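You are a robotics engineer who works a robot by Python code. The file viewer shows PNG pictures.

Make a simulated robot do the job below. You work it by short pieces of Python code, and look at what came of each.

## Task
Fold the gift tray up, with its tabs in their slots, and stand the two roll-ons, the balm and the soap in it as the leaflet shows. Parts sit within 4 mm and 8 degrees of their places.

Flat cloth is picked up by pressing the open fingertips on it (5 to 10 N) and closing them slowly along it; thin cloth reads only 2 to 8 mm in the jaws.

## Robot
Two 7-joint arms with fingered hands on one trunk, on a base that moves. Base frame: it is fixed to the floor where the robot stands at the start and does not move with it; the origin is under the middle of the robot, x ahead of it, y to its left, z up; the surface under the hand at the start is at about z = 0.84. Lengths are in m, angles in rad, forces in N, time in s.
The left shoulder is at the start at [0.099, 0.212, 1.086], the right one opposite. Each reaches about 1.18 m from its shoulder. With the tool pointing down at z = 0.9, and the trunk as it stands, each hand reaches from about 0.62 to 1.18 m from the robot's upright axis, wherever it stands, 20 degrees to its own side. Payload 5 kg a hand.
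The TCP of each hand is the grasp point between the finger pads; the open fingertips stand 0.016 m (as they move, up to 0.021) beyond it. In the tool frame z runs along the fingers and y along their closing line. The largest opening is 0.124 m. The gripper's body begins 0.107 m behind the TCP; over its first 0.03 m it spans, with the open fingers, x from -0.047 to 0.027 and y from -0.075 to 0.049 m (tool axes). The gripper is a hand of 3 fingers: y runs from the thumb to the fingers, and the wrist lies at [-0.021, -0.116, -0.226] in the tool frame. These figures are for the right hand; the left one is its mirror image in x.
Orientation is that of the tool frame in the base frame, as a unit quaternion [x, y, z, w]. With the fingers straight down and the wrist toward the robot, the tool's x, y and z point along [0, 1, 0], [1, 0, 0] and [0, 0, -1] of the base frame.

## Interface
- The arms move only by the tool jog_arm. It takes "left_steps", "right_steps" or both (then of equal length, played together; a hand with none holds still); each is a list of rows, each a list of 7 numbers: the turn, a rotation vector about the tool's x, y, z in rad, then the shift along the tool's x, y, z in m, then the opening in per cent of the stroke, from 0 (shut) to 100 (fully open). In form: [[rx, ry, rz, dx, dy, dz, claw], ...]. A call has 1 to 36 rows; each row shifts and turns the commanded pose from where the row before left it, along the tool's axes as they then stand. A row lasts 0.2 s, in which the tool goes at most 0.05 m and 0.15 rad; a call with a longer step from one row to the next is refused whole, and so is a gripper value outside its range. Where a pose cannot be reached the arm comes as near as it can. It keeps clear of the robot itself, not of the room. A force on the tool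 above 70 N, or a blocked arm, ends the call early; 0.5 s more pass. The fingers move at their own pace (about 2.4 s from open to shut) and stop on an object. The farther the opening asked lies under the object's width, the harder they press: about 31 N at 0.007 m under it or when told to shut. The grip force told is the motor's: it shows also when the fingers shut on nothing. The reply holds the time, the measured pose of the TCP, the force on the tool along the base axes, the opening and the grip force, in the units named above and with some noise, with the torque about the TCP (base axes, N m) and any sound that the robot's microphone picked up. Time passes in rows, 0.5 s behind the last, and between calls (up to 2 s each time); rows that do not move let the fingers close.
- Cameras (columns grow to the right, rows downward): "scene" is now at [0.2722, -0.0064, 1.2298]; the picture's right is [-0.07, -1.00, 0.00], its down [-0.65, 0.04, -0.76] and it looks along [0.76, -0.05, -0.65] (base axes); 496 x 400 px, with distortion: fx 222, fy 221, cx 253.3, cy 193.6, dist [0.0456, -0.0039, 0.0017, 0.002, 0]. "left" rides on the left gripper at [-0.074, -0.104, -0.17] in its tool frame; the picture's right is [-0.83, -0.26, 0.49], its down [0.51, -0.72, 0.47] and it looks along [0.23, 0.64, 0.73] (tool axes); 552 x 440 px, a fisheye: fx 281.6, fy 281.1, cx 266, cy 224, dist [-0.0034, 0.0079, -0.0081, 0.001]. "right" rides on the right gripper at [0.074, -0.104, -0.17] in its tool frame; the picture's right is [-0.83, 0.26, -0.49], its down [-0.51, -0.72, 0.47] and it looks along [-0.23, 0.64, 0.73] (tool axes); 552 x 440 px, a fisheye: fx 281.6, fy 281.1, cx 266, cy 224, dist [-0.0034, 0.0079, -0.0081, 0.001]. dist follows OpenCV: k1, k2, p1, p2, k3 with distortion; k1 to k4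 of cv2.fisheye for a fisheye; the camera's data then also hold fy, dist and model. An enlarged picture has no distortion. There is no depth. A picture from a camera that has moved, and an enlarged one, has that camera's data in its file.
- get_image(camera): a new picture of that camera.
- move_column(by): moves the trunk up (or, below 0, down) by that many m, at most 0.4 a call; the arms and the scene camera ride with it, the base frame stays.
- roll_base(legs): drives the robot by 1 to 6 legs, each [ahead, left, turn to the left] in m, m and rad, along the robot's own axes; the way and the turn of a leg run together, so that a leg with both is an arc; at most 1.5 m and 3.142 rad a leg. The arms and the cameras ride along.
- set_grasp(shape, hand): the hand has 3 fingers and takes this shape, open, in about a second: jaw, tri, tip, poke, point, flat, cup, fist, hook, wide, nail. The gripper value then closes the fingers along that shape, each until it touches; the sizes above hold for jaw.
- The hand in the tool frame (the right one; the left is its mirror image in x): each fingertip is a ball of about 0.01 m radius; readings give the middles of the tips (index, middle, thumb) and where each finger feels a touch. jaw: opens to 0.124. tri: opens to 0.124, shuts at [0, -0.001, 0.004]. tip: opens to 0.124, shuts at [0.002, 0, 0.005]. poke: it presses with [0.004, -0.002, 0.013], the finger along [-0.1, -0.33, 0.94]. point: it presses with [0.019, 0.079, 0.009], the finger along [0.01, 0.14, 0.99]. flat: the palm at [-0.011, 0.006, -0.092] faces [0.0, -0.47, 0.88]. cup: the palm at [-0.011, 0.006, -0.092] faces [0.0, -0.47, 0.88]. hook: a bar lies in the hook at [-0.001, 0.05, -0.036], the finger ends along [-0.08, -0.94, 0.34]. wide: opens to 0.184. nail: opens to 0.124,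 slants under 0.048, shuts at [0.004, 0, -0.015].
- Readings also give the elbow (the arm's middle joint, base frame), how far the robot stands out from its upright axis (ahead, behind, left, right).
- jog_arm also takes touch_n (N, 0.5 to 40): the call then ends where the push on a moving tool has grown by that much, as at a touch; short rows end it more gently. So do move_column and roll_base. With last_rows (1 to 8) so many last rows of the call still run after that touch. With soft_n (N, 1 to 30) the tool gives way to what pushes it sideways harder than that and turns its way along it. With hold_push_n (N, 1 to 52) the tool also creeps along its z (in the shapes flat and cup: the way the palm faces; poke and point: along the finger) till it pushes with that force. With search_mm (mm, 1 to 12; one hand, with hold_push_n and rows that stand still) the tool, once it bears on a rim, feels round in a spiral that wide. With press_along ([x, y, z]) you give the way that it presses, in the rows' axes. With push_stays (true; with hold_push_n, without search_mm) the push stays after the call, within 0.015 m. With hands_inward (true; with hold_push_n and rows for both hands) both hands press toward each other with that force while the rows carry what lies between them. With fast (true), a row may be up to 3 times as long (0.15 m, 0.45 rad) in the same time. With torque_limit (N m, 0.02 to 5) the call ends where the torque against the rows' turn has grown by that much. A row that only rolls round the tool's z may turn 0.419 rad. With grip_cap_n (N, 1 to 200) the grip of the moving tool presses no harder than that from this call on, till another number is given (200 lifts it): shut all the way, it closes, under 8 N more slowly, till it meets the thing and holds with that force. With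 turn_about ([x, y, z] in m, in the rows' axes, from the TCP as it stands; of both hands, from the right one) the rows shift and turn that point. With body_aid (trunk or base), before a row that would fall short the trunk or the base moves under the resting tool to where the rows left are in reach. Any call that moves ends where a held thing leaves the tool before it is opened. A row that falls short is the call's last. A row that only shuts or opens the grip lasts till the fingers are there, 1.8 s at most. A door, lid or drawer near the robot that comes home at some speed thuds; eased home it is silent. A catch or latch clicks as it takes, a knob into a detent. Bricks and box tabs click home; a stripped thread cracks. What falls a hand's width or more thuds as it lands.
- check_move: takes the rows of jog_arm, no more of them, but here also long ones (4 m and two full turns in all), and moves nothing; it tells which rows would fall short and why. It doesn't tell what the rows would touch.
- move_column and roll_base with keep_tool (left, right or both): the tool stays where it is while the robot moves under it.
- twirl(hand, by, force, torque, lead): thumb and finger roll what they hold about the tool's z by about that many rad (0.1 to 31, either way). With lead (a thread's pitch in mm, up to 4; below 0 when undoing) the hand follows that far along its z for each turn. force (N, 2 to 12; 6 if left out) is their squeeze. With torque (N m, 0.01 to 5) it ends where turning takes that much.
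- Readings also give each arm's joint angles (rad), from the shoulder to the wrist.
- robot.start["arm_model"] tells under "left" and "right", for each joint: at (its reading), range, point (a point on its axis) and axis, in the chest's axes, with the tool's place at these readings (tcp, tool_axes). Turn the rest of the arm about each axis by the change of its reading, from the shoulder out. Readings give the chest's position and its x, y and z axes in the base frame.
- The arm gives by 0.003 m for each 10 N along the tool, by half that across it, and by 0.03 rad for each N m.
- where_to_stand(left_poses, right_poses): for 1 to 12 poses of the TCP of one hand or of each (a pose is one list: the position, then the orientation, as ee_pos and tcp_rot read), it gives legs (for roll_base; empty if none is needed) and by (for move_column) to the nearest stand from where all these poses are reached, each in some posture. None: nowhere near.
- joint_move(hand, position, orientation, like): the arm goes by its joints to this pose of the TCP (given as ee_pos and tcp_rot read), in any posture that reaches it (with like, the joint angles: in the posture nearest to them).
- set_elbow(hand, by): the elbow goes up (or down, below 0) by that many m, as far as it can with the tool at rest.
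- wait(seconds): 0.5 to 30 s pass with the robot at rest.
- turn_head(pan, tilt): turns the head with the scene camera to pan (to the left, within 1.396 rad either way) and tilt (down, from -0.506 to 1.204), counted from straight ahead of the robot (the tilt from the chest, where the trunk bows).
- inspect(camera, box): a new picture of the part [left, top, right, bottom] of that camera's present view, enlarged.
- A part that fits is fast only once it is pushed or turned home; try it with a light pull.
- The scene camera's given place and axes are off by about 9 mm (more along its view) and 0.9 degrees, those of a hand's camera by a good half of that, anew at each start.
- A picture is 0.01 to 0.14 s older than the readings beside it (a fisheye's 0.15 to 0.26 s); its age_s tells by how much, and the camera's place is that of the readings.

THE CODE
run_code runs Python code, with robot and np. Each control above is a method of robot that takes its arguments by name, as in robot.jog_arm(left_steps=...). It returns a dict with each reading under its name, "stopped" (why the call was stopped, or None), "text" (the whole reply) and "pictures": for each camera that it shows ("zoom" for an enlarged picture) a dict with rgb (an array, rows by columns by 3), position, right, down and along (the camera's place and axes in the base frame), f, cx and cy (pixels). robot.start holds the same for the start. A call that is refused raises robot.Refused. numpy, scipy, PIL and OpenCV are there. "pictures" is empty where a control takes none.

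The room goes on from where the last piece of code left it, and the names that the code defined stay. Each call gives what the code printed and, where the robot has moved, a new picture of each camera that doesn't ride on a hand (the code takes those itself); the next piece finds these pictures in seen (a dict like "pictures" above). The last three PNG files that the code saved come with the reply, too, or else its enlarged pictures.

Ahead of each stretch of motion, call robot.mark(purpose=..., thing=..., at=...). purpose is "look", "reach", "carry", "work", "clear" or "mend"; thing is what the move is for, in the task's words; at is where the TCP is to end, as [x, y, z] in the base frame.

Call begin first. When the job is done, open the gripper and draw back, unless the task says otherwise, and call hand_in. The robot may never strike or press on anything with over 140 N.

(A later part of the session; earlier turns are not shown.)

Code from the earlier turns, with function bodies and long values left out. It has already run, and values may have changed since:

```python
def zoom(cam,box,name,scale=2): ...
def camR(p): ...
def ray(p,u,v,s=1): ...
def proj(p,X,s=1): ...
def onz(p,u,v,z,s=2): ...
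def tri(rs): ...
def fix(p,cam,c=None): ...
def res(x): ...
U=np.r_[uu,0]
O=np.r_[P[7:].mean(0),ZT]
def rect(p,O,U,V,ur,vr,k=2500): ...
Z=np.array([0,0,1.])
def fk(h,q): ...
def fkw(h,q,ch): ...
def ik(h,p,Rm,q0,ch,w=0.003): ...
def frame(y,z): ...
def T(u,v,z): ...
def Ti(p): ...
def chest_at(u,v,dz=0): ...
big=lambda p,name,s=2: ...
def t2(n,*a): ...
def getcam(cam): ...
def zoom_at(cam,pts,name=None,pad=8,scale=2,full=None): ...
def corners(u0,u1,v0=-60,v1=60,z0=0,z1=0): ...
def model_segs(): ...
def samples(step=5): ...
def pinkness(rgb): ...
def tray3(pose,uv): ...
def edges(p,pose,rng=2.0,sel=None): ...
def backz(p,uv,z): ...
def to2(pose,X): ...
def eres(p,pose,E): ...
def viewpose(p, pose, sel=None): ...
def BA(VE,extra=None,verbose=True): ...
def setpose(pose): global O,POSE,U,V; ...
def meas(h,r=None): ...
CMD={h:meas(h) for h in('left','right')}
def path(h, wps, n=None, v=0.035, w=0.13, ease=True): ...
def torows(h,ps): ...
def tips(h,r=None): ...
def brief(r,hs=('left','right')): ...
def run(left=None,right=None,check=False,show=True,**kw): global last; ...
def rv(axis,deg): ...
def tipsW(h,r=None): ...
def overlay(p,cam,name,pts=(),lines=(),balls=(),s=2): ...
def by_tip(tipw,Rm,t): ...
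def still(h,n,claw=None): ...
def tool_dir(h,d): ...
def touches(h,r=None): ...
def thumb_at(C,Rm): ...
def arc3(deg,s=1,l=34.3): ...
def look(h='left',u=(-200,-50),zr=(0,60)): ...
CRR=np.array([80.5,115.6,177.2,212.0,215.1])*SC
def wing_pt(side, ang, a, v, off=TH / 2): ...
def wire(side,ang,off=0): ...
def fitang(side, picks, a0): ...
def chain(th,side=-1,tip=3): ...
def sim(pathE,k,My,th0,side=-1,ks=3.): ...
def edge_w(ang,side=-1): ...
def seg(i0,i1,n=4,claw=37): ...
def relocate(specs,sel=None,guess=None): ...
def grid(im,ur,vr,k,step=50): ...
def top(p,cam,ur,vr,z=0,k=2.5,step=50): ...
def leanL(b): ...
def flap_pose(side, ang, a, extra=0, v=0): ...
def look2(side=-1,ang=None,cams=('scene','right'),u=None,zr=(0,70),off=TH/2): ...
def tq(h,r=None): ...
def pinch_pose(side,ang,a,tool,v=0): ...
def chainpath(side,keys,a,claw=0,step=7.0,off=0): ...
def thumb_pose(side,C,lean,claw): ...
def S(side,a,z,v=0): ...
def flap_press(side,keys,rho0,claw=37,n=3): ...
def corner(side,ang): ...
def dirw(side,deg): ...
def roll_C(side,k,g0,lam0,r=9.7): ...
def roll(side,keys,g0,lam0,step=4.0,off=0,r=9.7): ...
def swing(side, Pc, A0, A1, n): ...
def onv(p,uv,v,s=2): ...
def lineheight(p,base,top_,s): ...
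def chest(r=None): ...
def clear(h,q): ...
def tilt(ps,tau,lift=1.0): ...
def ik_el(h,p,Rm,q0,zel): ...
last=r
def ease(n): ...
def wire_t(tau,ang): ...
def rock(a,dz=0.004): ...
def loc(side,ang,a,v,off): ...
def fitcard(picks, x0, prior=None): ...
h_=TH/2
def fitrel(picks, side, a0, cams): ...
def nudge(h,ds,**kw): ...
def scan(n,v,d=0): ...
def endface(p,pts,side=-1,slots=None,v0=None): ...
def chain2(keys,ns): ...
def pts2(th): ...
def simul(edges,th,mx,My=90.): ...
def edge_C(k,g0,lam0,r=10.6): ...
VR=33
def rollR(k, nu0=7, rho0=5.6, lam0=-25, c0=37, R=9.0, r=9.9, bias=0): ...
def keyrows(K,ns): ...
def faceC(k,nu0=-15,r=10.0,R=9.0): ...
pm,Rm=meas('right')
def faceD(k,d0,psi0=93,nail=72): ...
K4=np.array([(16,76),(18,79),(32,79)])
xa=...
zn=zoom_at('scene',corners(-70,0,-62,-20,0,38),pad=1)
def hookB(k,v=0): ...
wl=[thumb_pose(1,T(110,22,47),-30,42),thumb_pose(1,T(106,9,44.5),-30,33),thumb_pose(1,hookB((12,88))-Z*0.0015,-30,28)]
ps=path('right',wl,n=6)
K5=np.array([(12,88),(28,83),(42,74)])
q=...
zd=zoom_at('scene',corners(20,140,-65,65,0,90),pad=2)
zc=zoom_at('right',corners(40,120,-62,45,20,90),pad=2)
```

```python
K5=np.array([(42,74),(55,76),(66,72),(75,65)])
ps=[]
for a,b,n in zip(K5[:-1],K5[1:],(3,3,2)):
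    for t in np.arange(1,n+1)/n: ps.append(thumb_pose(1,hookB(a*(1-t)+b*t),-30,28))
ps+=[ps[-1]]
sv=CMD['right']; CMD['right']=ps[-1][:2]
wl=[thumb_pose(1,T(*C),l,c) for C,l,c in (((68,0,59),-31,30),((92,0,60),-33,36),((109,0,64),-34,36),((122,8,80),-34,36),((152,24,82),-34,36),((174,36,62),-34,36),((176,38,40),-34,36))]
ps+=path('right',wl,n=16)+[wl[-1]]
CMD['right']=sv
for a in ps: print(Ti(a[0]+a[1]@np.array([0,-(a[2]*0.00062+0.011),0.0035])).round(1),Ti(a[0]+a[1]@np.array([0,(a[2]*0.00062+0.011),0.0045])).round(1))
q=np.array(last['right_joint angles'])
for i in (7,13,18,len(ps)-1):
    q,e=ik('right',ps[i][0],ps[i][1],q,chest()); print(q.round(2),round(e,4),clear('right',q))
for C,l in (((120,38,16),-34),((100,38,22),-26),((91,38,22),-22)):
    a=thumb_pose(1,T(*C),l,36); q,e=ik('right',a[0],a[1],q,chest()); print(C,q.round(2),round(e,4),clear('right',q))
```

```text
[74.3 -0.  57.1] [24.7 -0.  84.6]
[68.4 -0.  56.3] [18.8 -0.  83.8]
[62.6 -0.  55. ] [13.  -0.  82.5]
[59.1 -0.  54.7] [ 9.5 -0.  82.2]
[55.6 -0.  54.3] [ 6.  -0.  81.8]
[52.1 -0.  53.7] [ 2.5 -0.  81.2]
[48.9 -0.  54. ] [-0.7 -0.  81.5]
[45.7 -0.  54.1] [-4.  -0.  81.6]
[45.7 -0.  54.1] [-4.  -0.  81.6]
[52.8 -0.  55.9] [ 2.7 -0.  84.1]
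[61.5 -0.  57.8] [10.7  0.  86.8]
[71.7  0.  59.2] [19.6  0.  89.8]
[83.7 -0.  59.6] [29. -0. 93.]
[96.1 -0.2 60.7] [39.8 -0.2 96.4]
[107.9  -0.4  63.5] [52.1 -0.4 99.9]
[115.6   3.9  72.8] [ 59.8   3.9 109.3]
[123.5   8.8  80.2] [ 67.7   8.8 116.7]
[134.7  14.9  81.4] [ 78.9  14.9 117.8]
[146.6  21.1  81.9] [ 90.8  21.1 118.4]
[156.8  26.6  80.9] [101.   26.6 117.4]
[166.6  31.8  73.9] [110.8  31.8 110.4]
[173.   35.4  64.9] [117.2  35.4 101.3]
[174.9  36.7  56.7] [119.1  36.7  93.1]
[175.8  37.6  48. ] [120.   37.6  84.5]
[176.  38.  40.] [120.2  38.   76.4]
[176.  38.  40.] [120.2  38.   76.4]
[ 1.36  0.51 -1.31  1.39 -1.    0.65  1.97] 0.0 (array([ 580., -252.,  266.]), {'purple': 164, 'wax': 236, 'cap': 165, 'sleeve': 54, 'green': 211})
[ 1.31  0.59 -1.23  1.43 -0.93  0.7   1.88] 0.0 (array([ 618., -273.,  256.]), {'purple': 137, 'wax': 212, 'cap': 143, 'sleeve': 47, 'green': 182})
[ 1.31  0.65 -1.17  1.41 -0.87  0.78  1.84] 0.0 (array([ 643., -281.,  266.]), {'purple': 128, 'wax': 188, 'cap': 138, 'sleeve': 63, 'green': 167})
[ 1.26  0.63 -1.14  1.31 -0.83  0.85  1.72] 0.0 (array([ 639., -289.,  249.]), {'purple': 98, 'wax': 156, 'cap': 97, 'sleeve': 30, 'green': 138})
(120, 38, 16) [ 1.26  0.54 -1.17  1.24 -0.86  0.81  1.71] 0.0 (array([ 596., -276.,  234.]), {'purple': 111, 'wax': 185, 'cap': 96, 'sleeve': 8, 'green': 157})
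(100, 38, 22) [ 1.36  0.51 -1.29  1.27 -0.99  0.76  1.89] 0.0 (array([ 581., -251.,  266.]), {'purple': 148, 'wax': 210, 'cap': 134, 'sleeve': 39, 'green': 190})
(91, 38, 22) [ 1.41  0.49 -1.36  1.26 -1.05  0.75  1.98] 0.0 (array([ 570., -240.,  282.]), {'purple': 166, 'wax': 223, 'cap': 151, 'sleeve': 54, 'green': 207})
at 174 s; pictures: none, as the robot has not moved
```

```python
ps=ps[:9]
sv=CMD['right']; CMD['right']=ps[-1][:2]
wl=[thumb_pose(1,T(*C),l,c) for C,l,c in (((68,0,59),-31,30),((92,0,60),-33,36),((109,0,64),-34,36),((122,8,80),-34,36),((152,24,83),-33,36),((174,36,64),-32,36),((178,38,42),-31,36))]
ps+=path('right',wl,n=16)+[wl[-1]]
CMD['right']=sv
r=run(right=ps)
zd=zoom_at('scene',corners(20,160,-65,65,0,95),pad=2); overlay(zd,'scene','b.png',lines=wire(1,(44,52,91),0),balls=list(tipsW('right')))
zc=zoom_at('right',corners(40,120,-62,55,10,90),pad=2); big(zc,'c.png')
zn=zoom_at('scene',corners(-70,0,-62,-20,0,38),pad=1); big(zn,'a.png')
```

```text
t 180.4 stopped: None
left tcp [-42.6   2.1  46. ] cmd [-42.4   1.8  46. ] rot err [0. 0. 0.] F(u,v,z) [-1.8 -0.8 24.9] open 0.0 grip 5.1 
   tips [[-28.0, -8.4, 47.5], [-34.4, 18.3, 46.0], [-40.3, 2.4, 46.7]] q [ 1.13  0.52 -0.66  0.95  2.1  -1.54 -1.62] elbow [-250. -416.  202.]
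right tcp [152.2  38.1  61.9] cmd [151.2  38.   62.2] rot err [-0.1 -0.1 -0. ] F(u,v,z) [0.4 0.5 0. ] open 0.0443 grip 0.1 
   tips [[122.1, 30.1, 74.0], [122.6, 54.6, 74.1], [178.7, 38.6, 41.5]] q [ 1.3   0.65 -1.19  1.33 -0.87  0.83  1.77] elbow [ 639. -280.  262.]
  >> left_still pressing with: 26
  >> left_touch: [-, [0.0145, 0.0027, 0.0128], [-0.0032, 0.0031, 0.0081]]
  >> right joints allow a turn about the tool's z of: [0.698, -6.283]
at 180 s; pictures: scene, b.png, c.png, a.png
```

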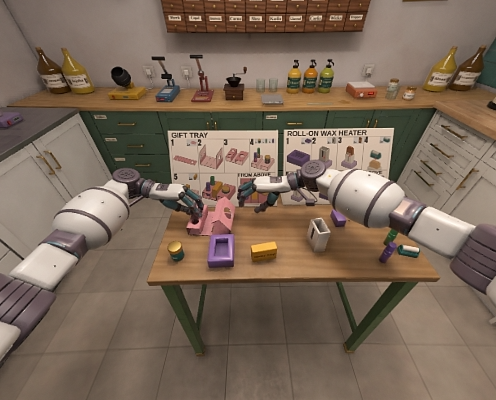

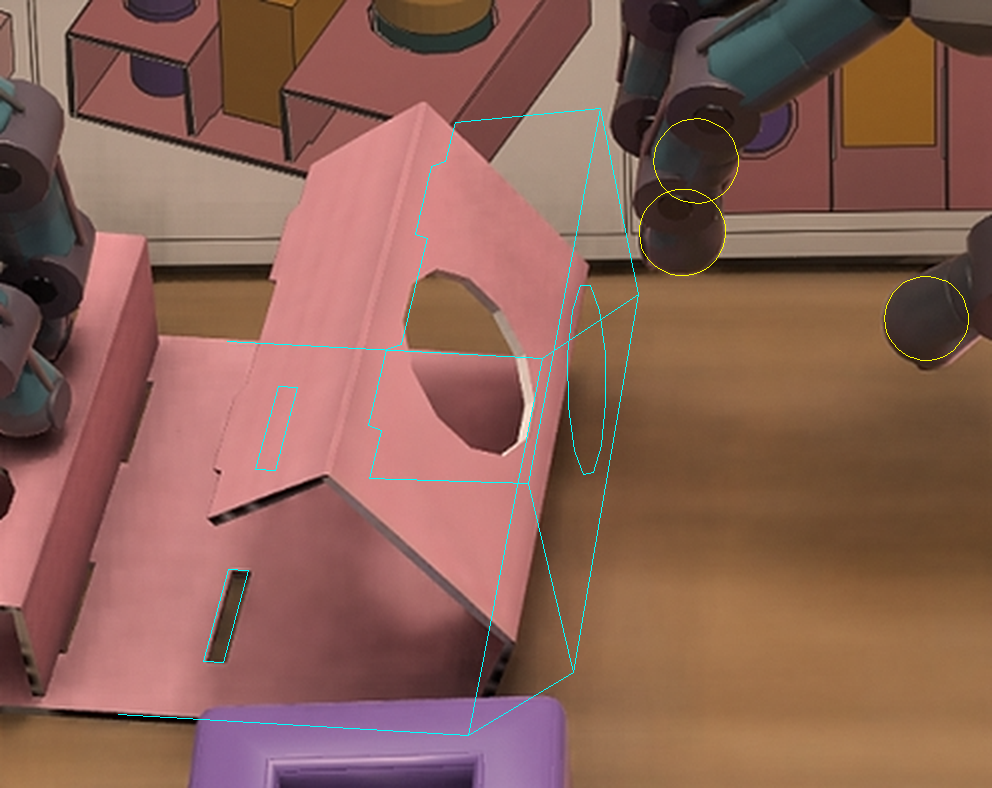

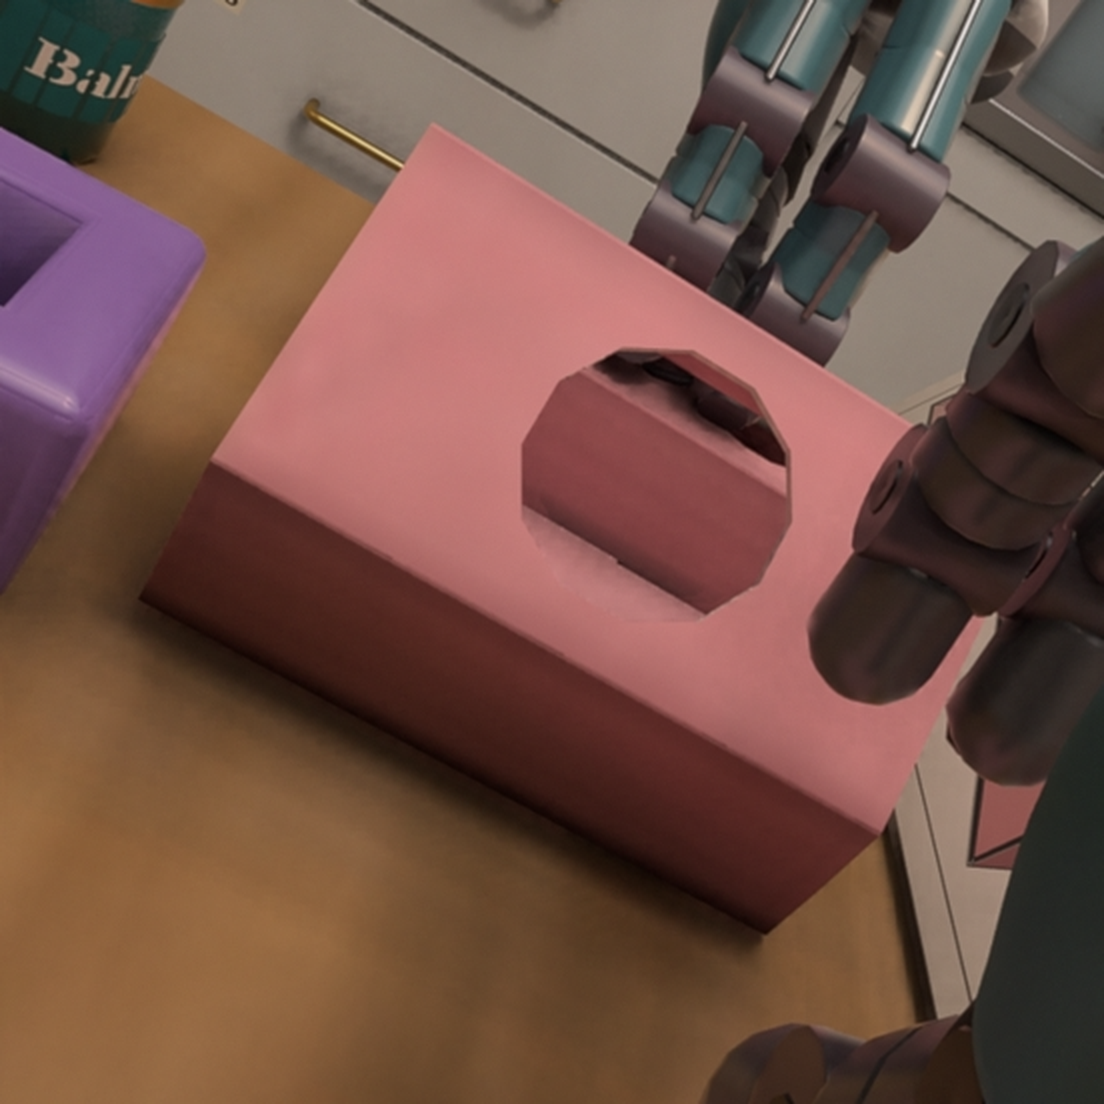

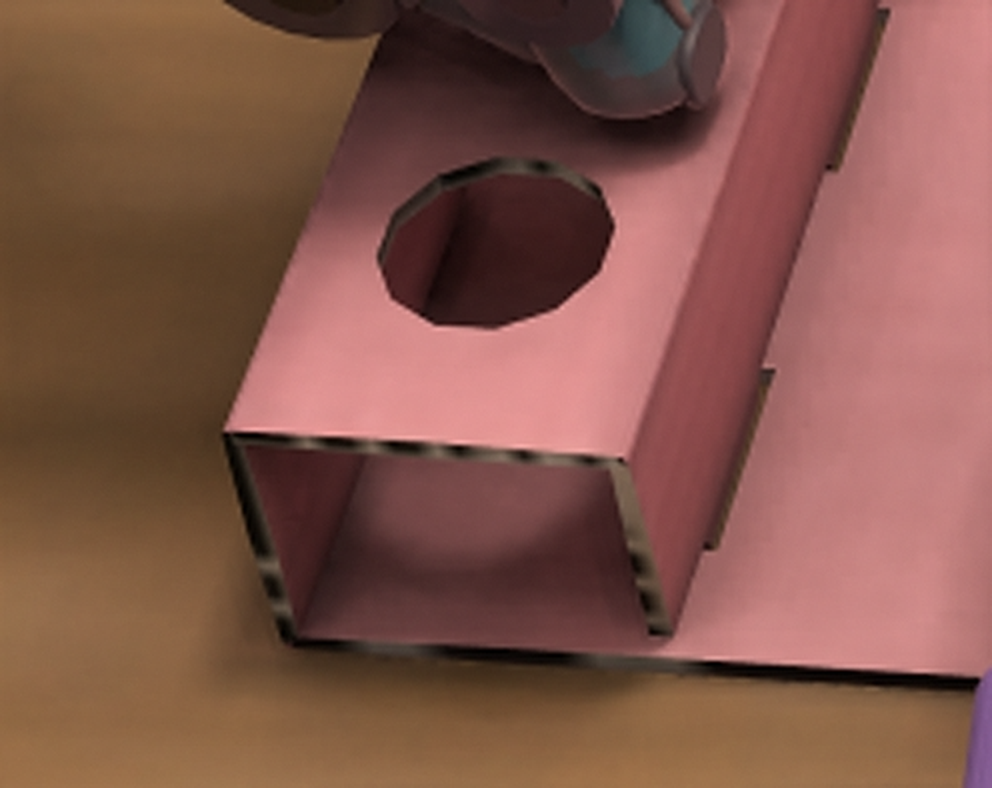

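```python
xa=fitang(1,[(zd,'scene',(512,642),CRR[1],-59.7,0),(zd,'scene',(326,479),CRR[2],-59.7,0),(zd,'scene',(212,520),CRR[3],-56.8,0),(zd,'scene',(312,165),CRR[3],56.8,-h_),(zd,'scene',(590,265),CRR[1],59.7,-h_),(zd,'scene',(423,102),CRR[2],59.7,-h_)],np.array([72,50,91.]))
print(Ti(corner(1,xa)).round(1))
pm,Rm=meas('right'); CMD['right']=(pm,CMD['right'][1])
wl=[thumb_pose(1,T(*C),l,36) for C,l in (((140,38,34),-29),((112,38,29),-26),((98,38,28),-24),((90,38,28),-24))]
ps=path('right',wl,n=12)+[wl[-1]]*2
for a in ps: print(Ti(a[0]+a[1]@np.array([0,-(a[2]*0.00062+0.011),0.0035])).round(1),Ti(a[0]+a[1]@np.array([0,(a[2]*0.00062+0.011),0.0045])).round(1))
q=np.array(last['right_joint angles'])
for i in (3,7,len(ps)-1):
    q,e=ik('right',ps[i][0],ps[i][1],q,chest()); print(q.round(2),round(e,4),clear('right',q))
robot.mark(purpose='work',thing='right wing of the gift tray, folded into a tube',at=[float(a) for a in ps[-1][0]])
r=run(right=ps)
print(touches('right'),tq('right'))
zd=zoom_at('scene',corners(0,100,-65,65,0,60),pad=2); overlay(zd,'scene','b.png',balls=list(tipsW('right')))
zn=zoom_at('scene',corners(10,85,-62,-20,0,45),pad=1); big(zn,'a.png')
zb=zoom_at('left',corners(10,30,-62,20,0,45),pad=2); big(zb,'c.png')
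```

```text
angles [70.8 53.8 90.4] res [-2.  1.  4. -1. -1.  4. -4.  2. -4.  3.  4.  1.]
[57.2  0.  83. ]
[173.8  38.1  40.7] [116.   38.1  73.9]
[167.4  38.1  39.5] [109.4  38.1  72.3]
[160.  38.  38.] [101.8  38.   70.5]
[151.9  38.   36.4] [93.4 38.  68.4]
[143.2  38.   34.6] [84.5 38.  66.2]
[134.4  38.   33. ] [75.4 38.  63.8]
[125.7  38.   31.2] [66.1 38.  61.1]
[117.2  38.   29.7] [57.2 38.  58.6]
[109.2  38.   28.7] [48.7 38.  56.6]
[101.9  38.   28. ] [40.8 38.  54.7]
[95.4 38.  28. ] [34.1 38.  54.2]
[90. 38. 28.] [28.7 38.  54.2]
[90. 38. 28.] [28.7 38.  54.2]
[90. 38. 28.] [28.7 38.  54.2]
[ 1.32  0.6  -1.22  1.31 -0.9   0.81  1.81] 0.0 (array([ 623., -272.,  263.]), {'purple': 119, 'wax': 179, 'cap': 114, 'sleeve': 39, 'green': 158})
[ 1.36  0.55 -1.28  1.29 -0.97  0.77  1.88] 0.0 (array([ 596., -256.,  270.]), {'purple': 142, 'wax': 202, 'cap': 130, 'sleeve': 43, 'green': 181})
[ 1.4   0.5  -1.33  1.27 -1.02  0.75  1.95] 0.0 (array([ 574., -243.,  278.]), {'purple': 163, 'wax': 221, 'cap': 149, 'sleeve': 52, 'green': 203})
t 183.7 stopped: None
left tcp [-42.6   2.1  46. ] cmd [-42.4   1.8  46. ] rot err [ 0.2 -0.1  0. ] F(u,v,z) [-1.8 -0.4 24.3] open 0.0 grip 5.1 
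   tips [[-28.0, -8.4, 47.5], [-34.4, 18.3, 46.0], [-40.3, 2.4, 46.7]] q [ 1.13  0.52 -0.66  0.95  2.09 -1.54 -1.62] elbow [-250. -416.  202.]
right tcp [62.  37.  43.3] cmd [61.  38.  44.7] rot err [-0.4  0.2 -0.2] F(u,v,z) [3.  1.2 0.3] open 0.04 grip 3.3 
   tips [[36.7, 29.2, 50.2], [34.5, 53.1, 50.8], [89.3, 36.3, 27.8]] q [ 1.4   0.5  -1.34  1.28 -1.02  0.74  1.96] elbow [ 574. -240.  278.]
  >> left_mean force: [-0.15, 2.31, 25.04]
  >> left_still pressing with: 26
  >> left_touch: [-, [0.0135, 0.0029, 0.0129], [-0.003, 0.0024, 0.0086]]
  >> right_mean force: [-1.35, -3.92, 1.23]
  >> right_touch: [[0.013, 0.0263, 0.0162], -, [0.0003, -0.0227, 0.0066]]
  >> right joints allow a turn about the tool's z of: [0.349, -6.283]
[[31.4, 24.1, 39.0], None, [80.2, 36.6, 28.2]] [-0.027 -0.013  0.03 ]
at 184 s; pictures: scene, b.png, a.png, c.png
```

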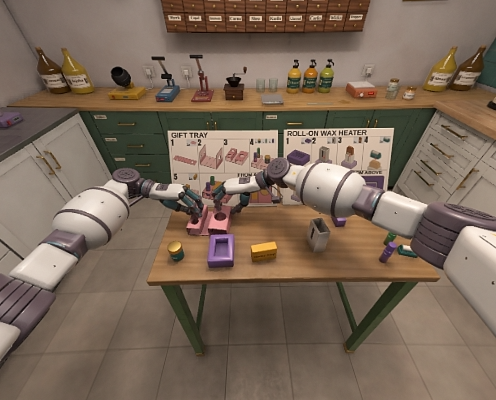

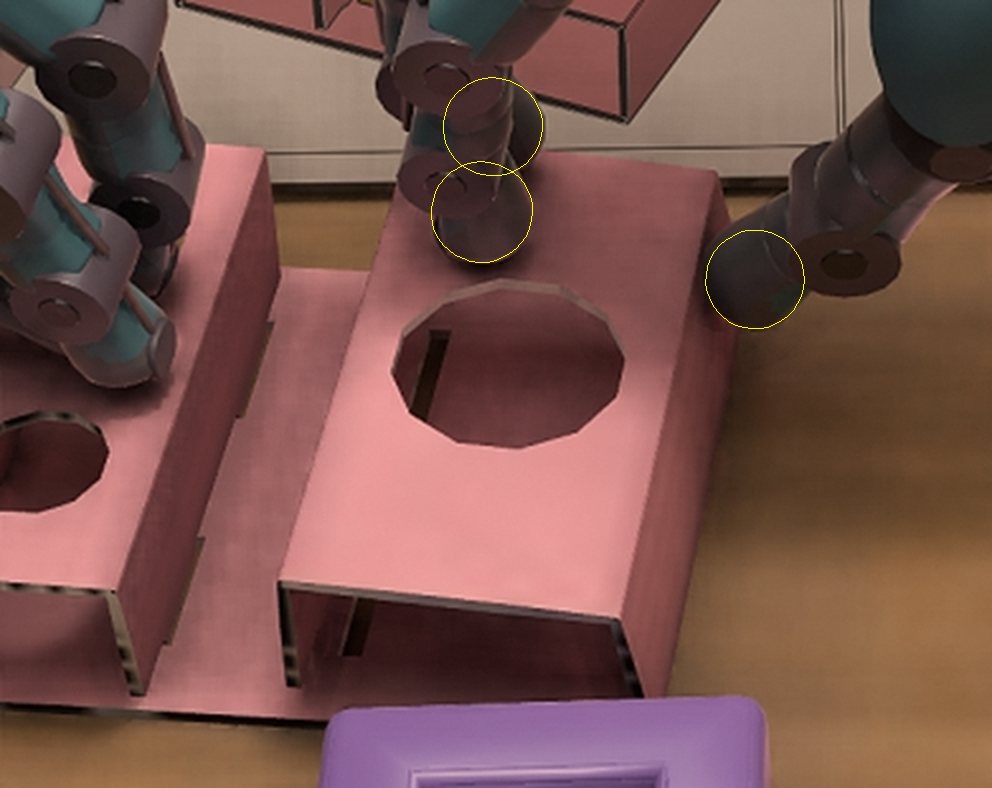

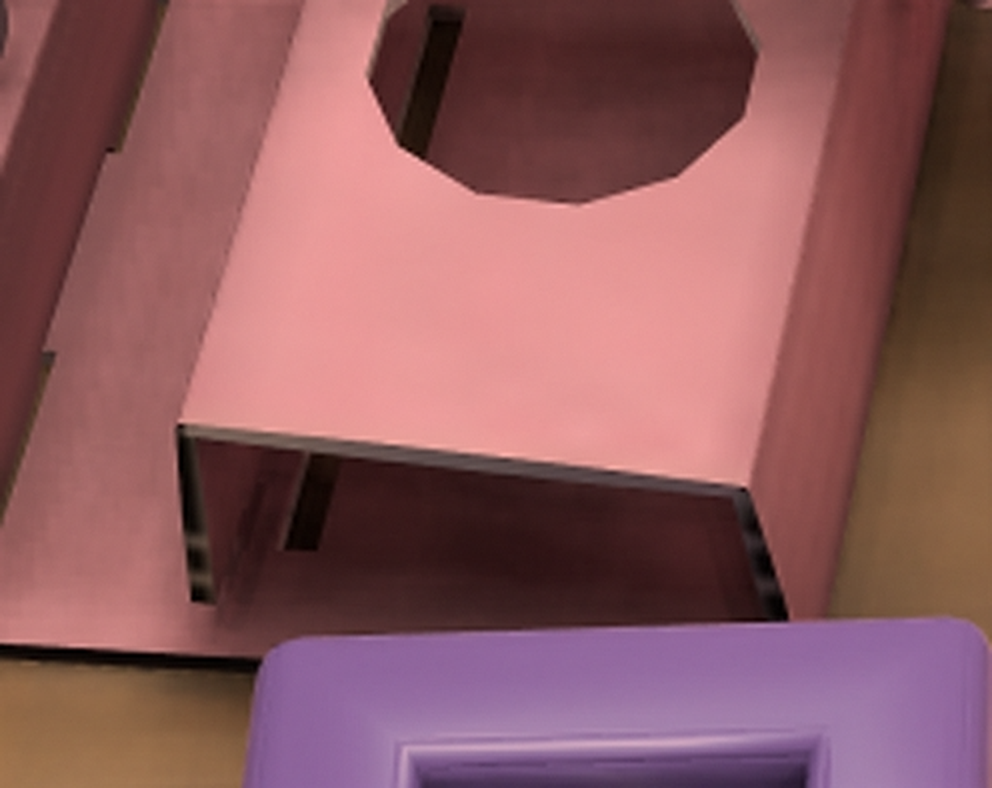

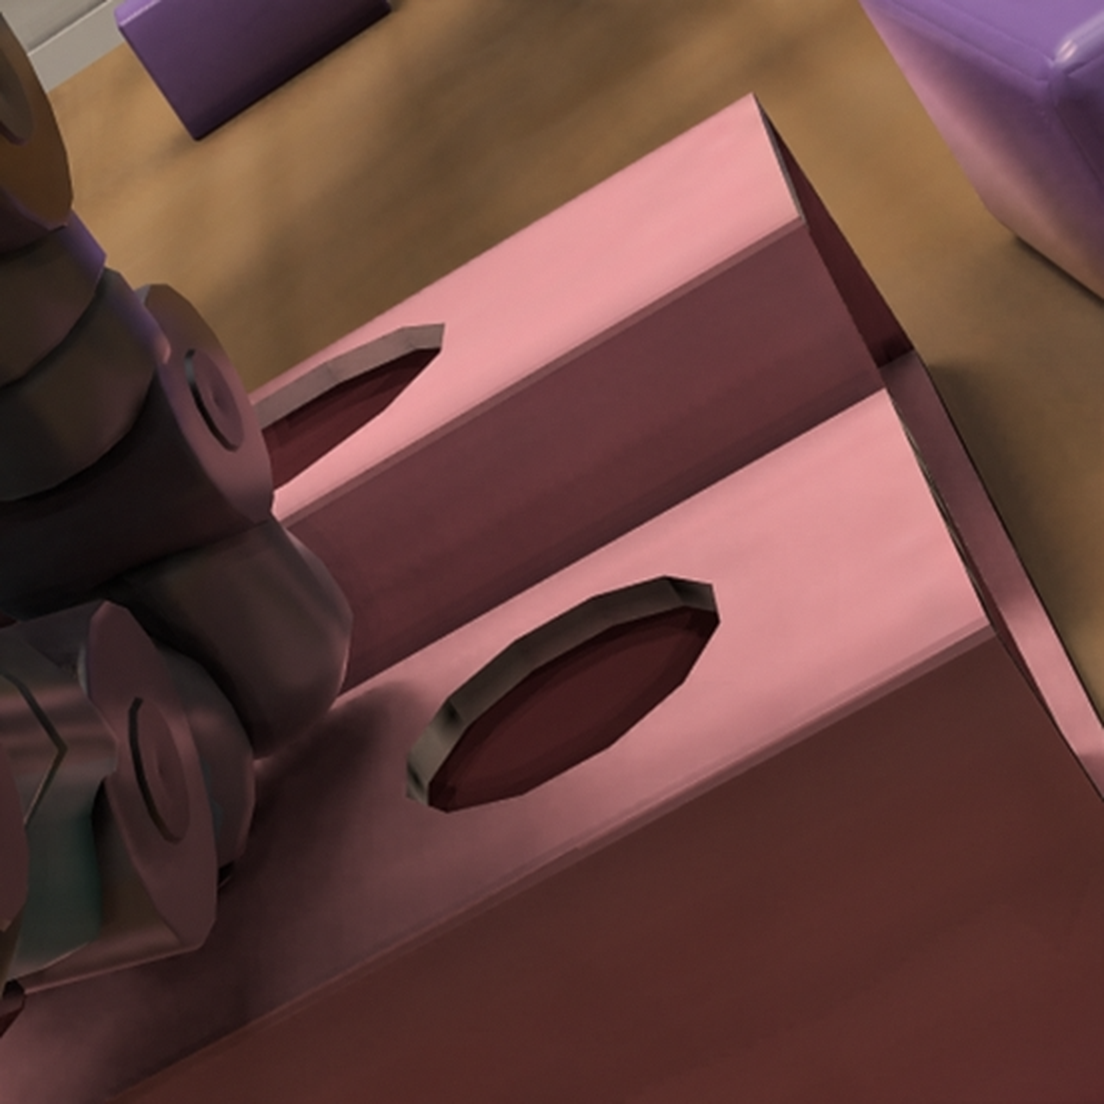

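```python
def endR(p,pts,slot):
    q=fix(p,'scene'); s=Ti(onz(q,*slot,O[2])); du=s[0]-18.8; dv=s[1]+44
    P=np.array([onv(q,uv,-59.7+dv+x) for uv,x in zip(pts,(0,0,0,2.9))]); P[:,0]-=du
    wl=np.degrees(np.arctan2(P[0][0]-P[1][0],P[1][2]-P[0][2])); fl=np.degrees(np.arctan2(P[3][0]-P[2][0],P[2][2]-P[3][2])); tp=np.degrees(np.arctan2(P[2][2]-P[1][2],P[1][0]-P[2][0]))
    d=(P[3]-P[2])[[0,2]]; tip=P[3][[0,2]]+3.1*d/np.linalg.norm(d)
    print('du,dv',round(du,1),round(dv,1),np.round(P[:,[0,2]],1).tolist(),'tab tip',tip.round(1),'\n wall by edge',round(90+wl,1),'by top',round(90+np.degrees(np.arcsin((80.8-P[1][0])/35.2)),1),'psi',round(180-tp,1),'th3',round(90+fl+tp,1),'flap lean',round(fl,1))
endR(zn,[(777,617),(742,495),(186,431),(203,602)],(301,549))
print(last['right_fingertips'])
```

```text
du,dv 1.2 0.2 [[78.1, 12.4], [75.7, 33.4], [14.0, 39.0], [10.8, 5.4]] tab tip [10.6  2.3] 
 wall by edge 96.3 by top 98.2 psi 174.9 th3 89.8 flap lean -5.3
[[0.0079, 0.0259, 0.0038], [-0.016, 0.0283, 0.0041], [0.0006, -0.0312, 0.0033]]
at 184 s; pictures: none, as the robot has not moved
```

```python
r=nudge('right',[(3,0,0),(6.5,0,0),(9.5,0,-0.3),(9.5,0,-0.3),(9.5,0,-0.3)])
print(touches('right'))
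zn=zoom_at('scene',corners(10,85,-62,-20,0,45),pad=1); big(zn,'a.png')
zd=zoom_at('scene',corners(0,100,-65,65,0,60),pad=2); big(zd,'b.png')
```

```text
t 184.8 stopped: stopped in row 4 (right hand): the held thing left the tool; the commanded pose is now the measured one
left tcp [-42.6   2.1  45.9] cmd [-42.4   1.8  46. ] rot err [ 0.1 -0.1  0.1] F(u,v,z) [-1.4 -1.1 25.9] open 0.0 grip 5.1 
   tips [[-28.0, -8.4, 47.4], [-34.5, 18.3, 45.9], [-40.3, 2.4, 46.6]] q [ 1.13  0.52 -0.66  0.95  2.1  -1.54 -1.62] elbow [-250. -416.  202.]
right tcp [66.1 37.9 46.2] cmd [66.1 37.9 46.2] rot err [0. 0. 0.] F(u,v,z) [-0.6 -0.8  0.2] open 0.0457 grip 0.0 
   tips [[35.1, 30.0, 54.4], [33.7, 54.6, 55.0], [94.7, 37.6, 31.0]] q [ 1.4   0.51 -1.34  1.28 -1.02  0.74  1.96] elbow [ 580. -241.  282.]
  >> left_still pressing with: 26
  >> left_touch: [-, [0.0145, 0.0024, 0.0132], [-0.0028, 0.0032, 0.008]]
  >> right_touch: [-, [-0.0102, 0.0297, 0.016], -]
  >> right joints allow a turn about the tool's z of: [0.349, -6.283]
  >> stopped in row 4 (right hand): the held thing left the tool; the commanded pose is now the measured one
[None, [32.6, 48.3, 43.6], None]
at 185 s; pictures: scene, a.png, b.png
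```

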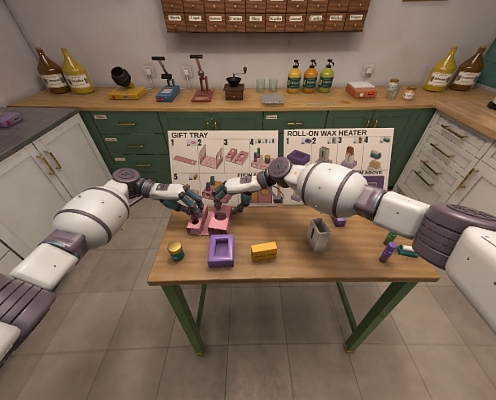

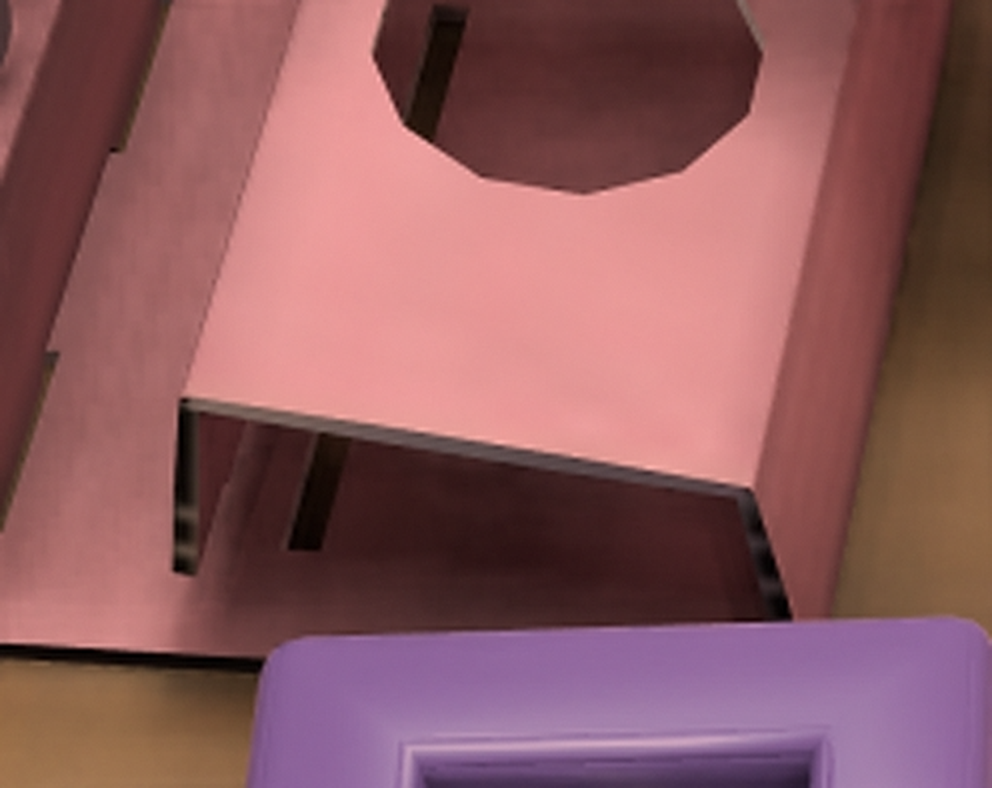

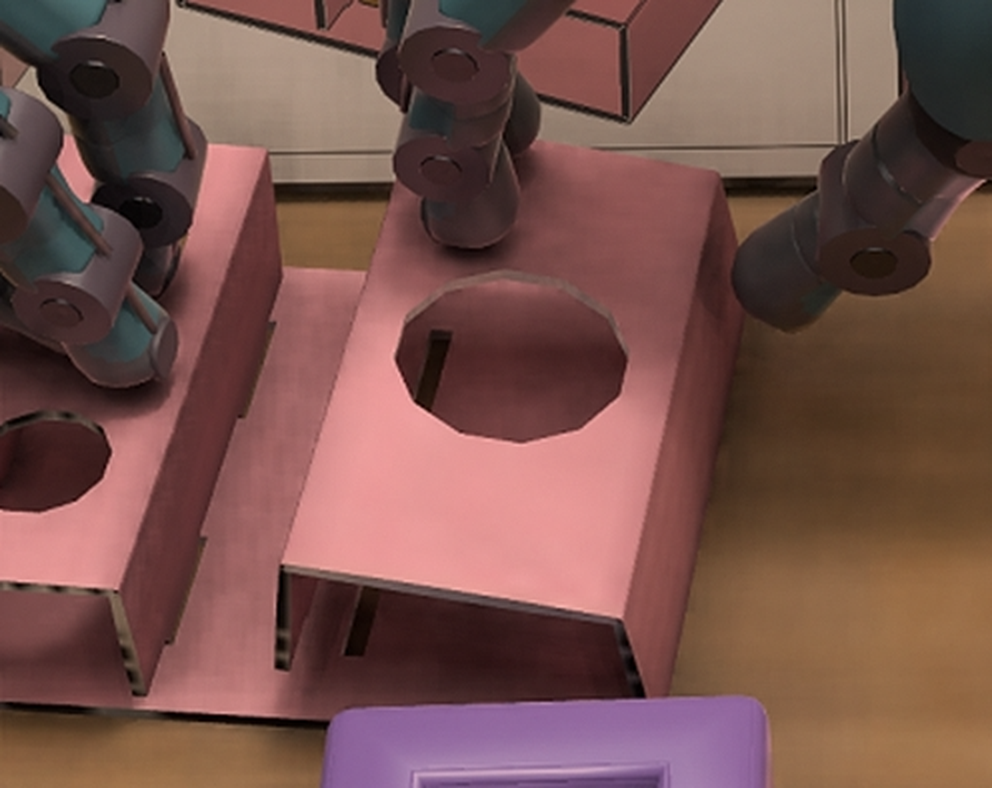

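```python
endR(zn,[(779,617),(746,495),(187,404),(184,574)],(304,549))
robot.mark(purpose='work',thing='right wall, drawn back upright',at=[float(a) for a in meas('right')[0]+U*0.009-Z*0.006])
r=nudge('right',[(0,0,0)]*4+[(2.2,0,0),(4.4,0,0),(6.6,0,0),(8.8,0,0),(8.8,0,0),(8.8,0,0)],hold_push_n=11,press_along=tool_dir('right',-Z))
print(touches('right'))
zn=zoom_at('scene',corners(10,85,-62,-20,0,45),pad=1); big(zn,'a.png')
zd=zoom_at('scene',corners(0,100,-65,65,0,60),pad=2); big(zd,'b.png')
```

```text
du,dv 1.1 0.1 [[78.0, 12.4], [75.8, 33.4], [14.3, 43.6], [8.9, 10.2]] tab tip [8.4 7.2] 
 wall by edge 95.7 by top 98.1 psi 170.7 th3 90.1 flap lean -9.2
t 187.3 stopped: None
left tcp [-42.5   2.   45.9] cmd [-42.4   1.8  46. ] rot err [-0.  -0.2  0.2] F(u,v,z) [-1.6  1.9 24.8] open 0.0 grip 5.1 
   tips [[-27.9, -8.5, 47.4], [-34.4, 18.2, 46.0], [-41.8, 2.4, 47.3]] q [ 1.13  0.52 -0.66  0.95  2.09 -1.54 -1.63] elbow [-250. -416.  202.]
right tcp [73.8 39.  38.7] cmd [73.8 39.  38.7] rot err [0. 0. 0.] F(u,v,z) [ 0.1 -0.9 11.5] open 0.0447 grip 0.1 
   tips [[43.7, 30.7, 47.4], [46.5, 55.1, 47.5], [102.2, 38.8, 23.1]] q [ 1.38  0.52 -1.32  1.27 -1.    0.75  1.91] elbow [ 580. -246.  273.]
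  >> left_mean force: [1.8, 0.53, 24.9]
  >> left_still pressing with: 26
  >> left_touch: [-, [0.0145, 0.0031, 0.0135], [-0.0031, 0.0033, 0.0077]]
  >> right_mean force: [-0.1, 0.98, 10.31]
  >> right_touch: [-, [-0.0116, 0.0261, 0.0145], -]
  >> right joints allow a turn about the tool's z of: [0.524, -6.283]
[None, [44.1, 50.7, 36.5], None]
at 188 s; pictures: scene, a.png, b.png
```

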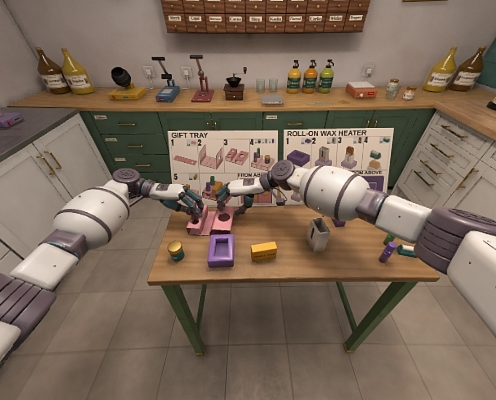

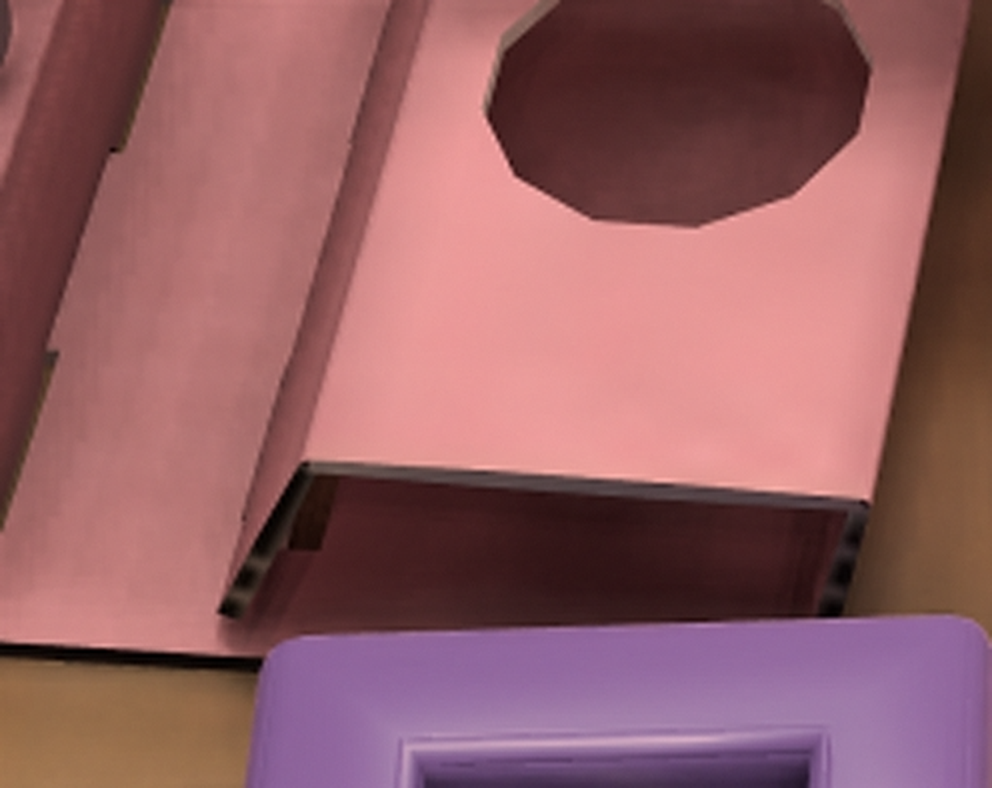

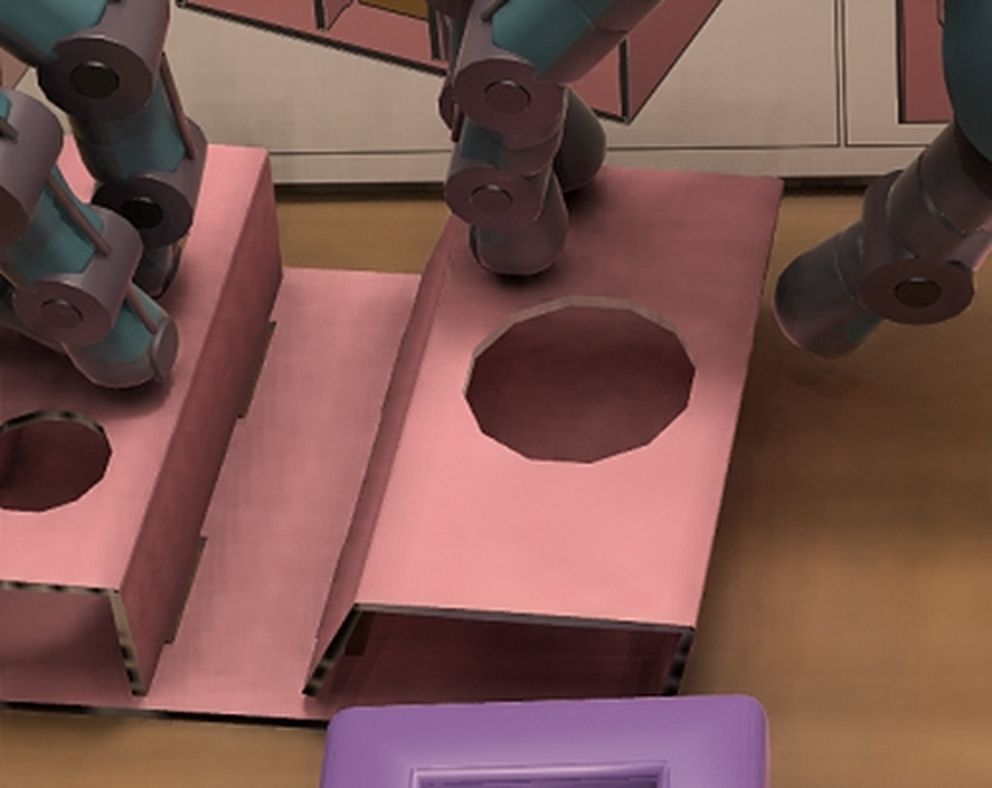

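```python
endR(zn,[(828,612),(860,508),(309,469),(228,612)],(304,549))
robot.mark(purpose='work',thing='right tabs over their slots',at=[float(a) for a in meas('right')[0]-U*0.005+Z*0.004])
r=nudge('right',[(0,0,3.5),(0,0,6.5),(-1.5,0,7.5),(-3.5,0,7.5),(-5.3,0,7.5),(-5.3,0,7.5),(-5.3,0,7.5)])
print(touches('right'))
zn=zoom_at('scene',corners(10,85,-62,-20,0,45),pad=1); big(zn,'a.png')
zd=zoom_at('scene',corners(0,100,-65,65,0,60),pad=2); big(zd,'b.png')
```

```text
du,dv 1.3 -0.2 [[83.7, 13.7], [88.6, 32.3], [26.8, 33.6], [13.2, 3.8]] tab tip [11.9  1. ] 
 wall by edge 75.2 by top 77.2 psi 178.8 th3 66.7 flap lean -24.5
t 189.3 stopped: None
left tcp [-42.5   2.1  45.9] cmd [-42.4   1.8  46. ] rot err [ 0.1 -0.1  0.1] F(u,v,z) [-0.7 -0.9 25.8] open 0.0 grip 5.2 
   tips [[-28.0, -8.5, 47.4], [-34.4, 18.3, 45.9], [-40.6, 2.5, 47.6]] q [ 1.13  0.52 -0.66  0.95  2.09 -1.54 -1.63] elbow [-250. -416.  202.]
right tcp [69.3 38.5 40.7] cmd [68.5 39.  46.2] rot err [-0.4  0.5 -0. ] F(u,v,z) [1.3 0.8 1.8] open 0.0431 grip 0.2 
   tips [[39.1, 30.2, 49.1], [38.6, 54.8, 48.7], [99.2, 38.5, 23.2]] q [ 1.4   0.52 -1.33  1.28 -1.01  0.74  1.94] elbow [ 580. -246.  273.]
  >> left_mean force: [-0.43, 1.77, 24.54]
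  >> left_still pressing with: 26
  >> left_touch: [-, [0.0141, 0.0035, 0.0135], [-0.0029, 0.0034, 0.0091]]
  >> right_mean force: [-0.62, -1.81, 1.22]
  >> right_touch: [-, [-0.0109, 0.0295, 0.0164], [0.0005, -0.0252, 0.0059]]
  >> right joints allow a turn about the tool's z of: [0.349, -6.283]
[None, [35.7, 49.5, 37.8], [89.9, 37.9, 25.0]]
at 189 s; pictures: scene, a.png, b.png
```

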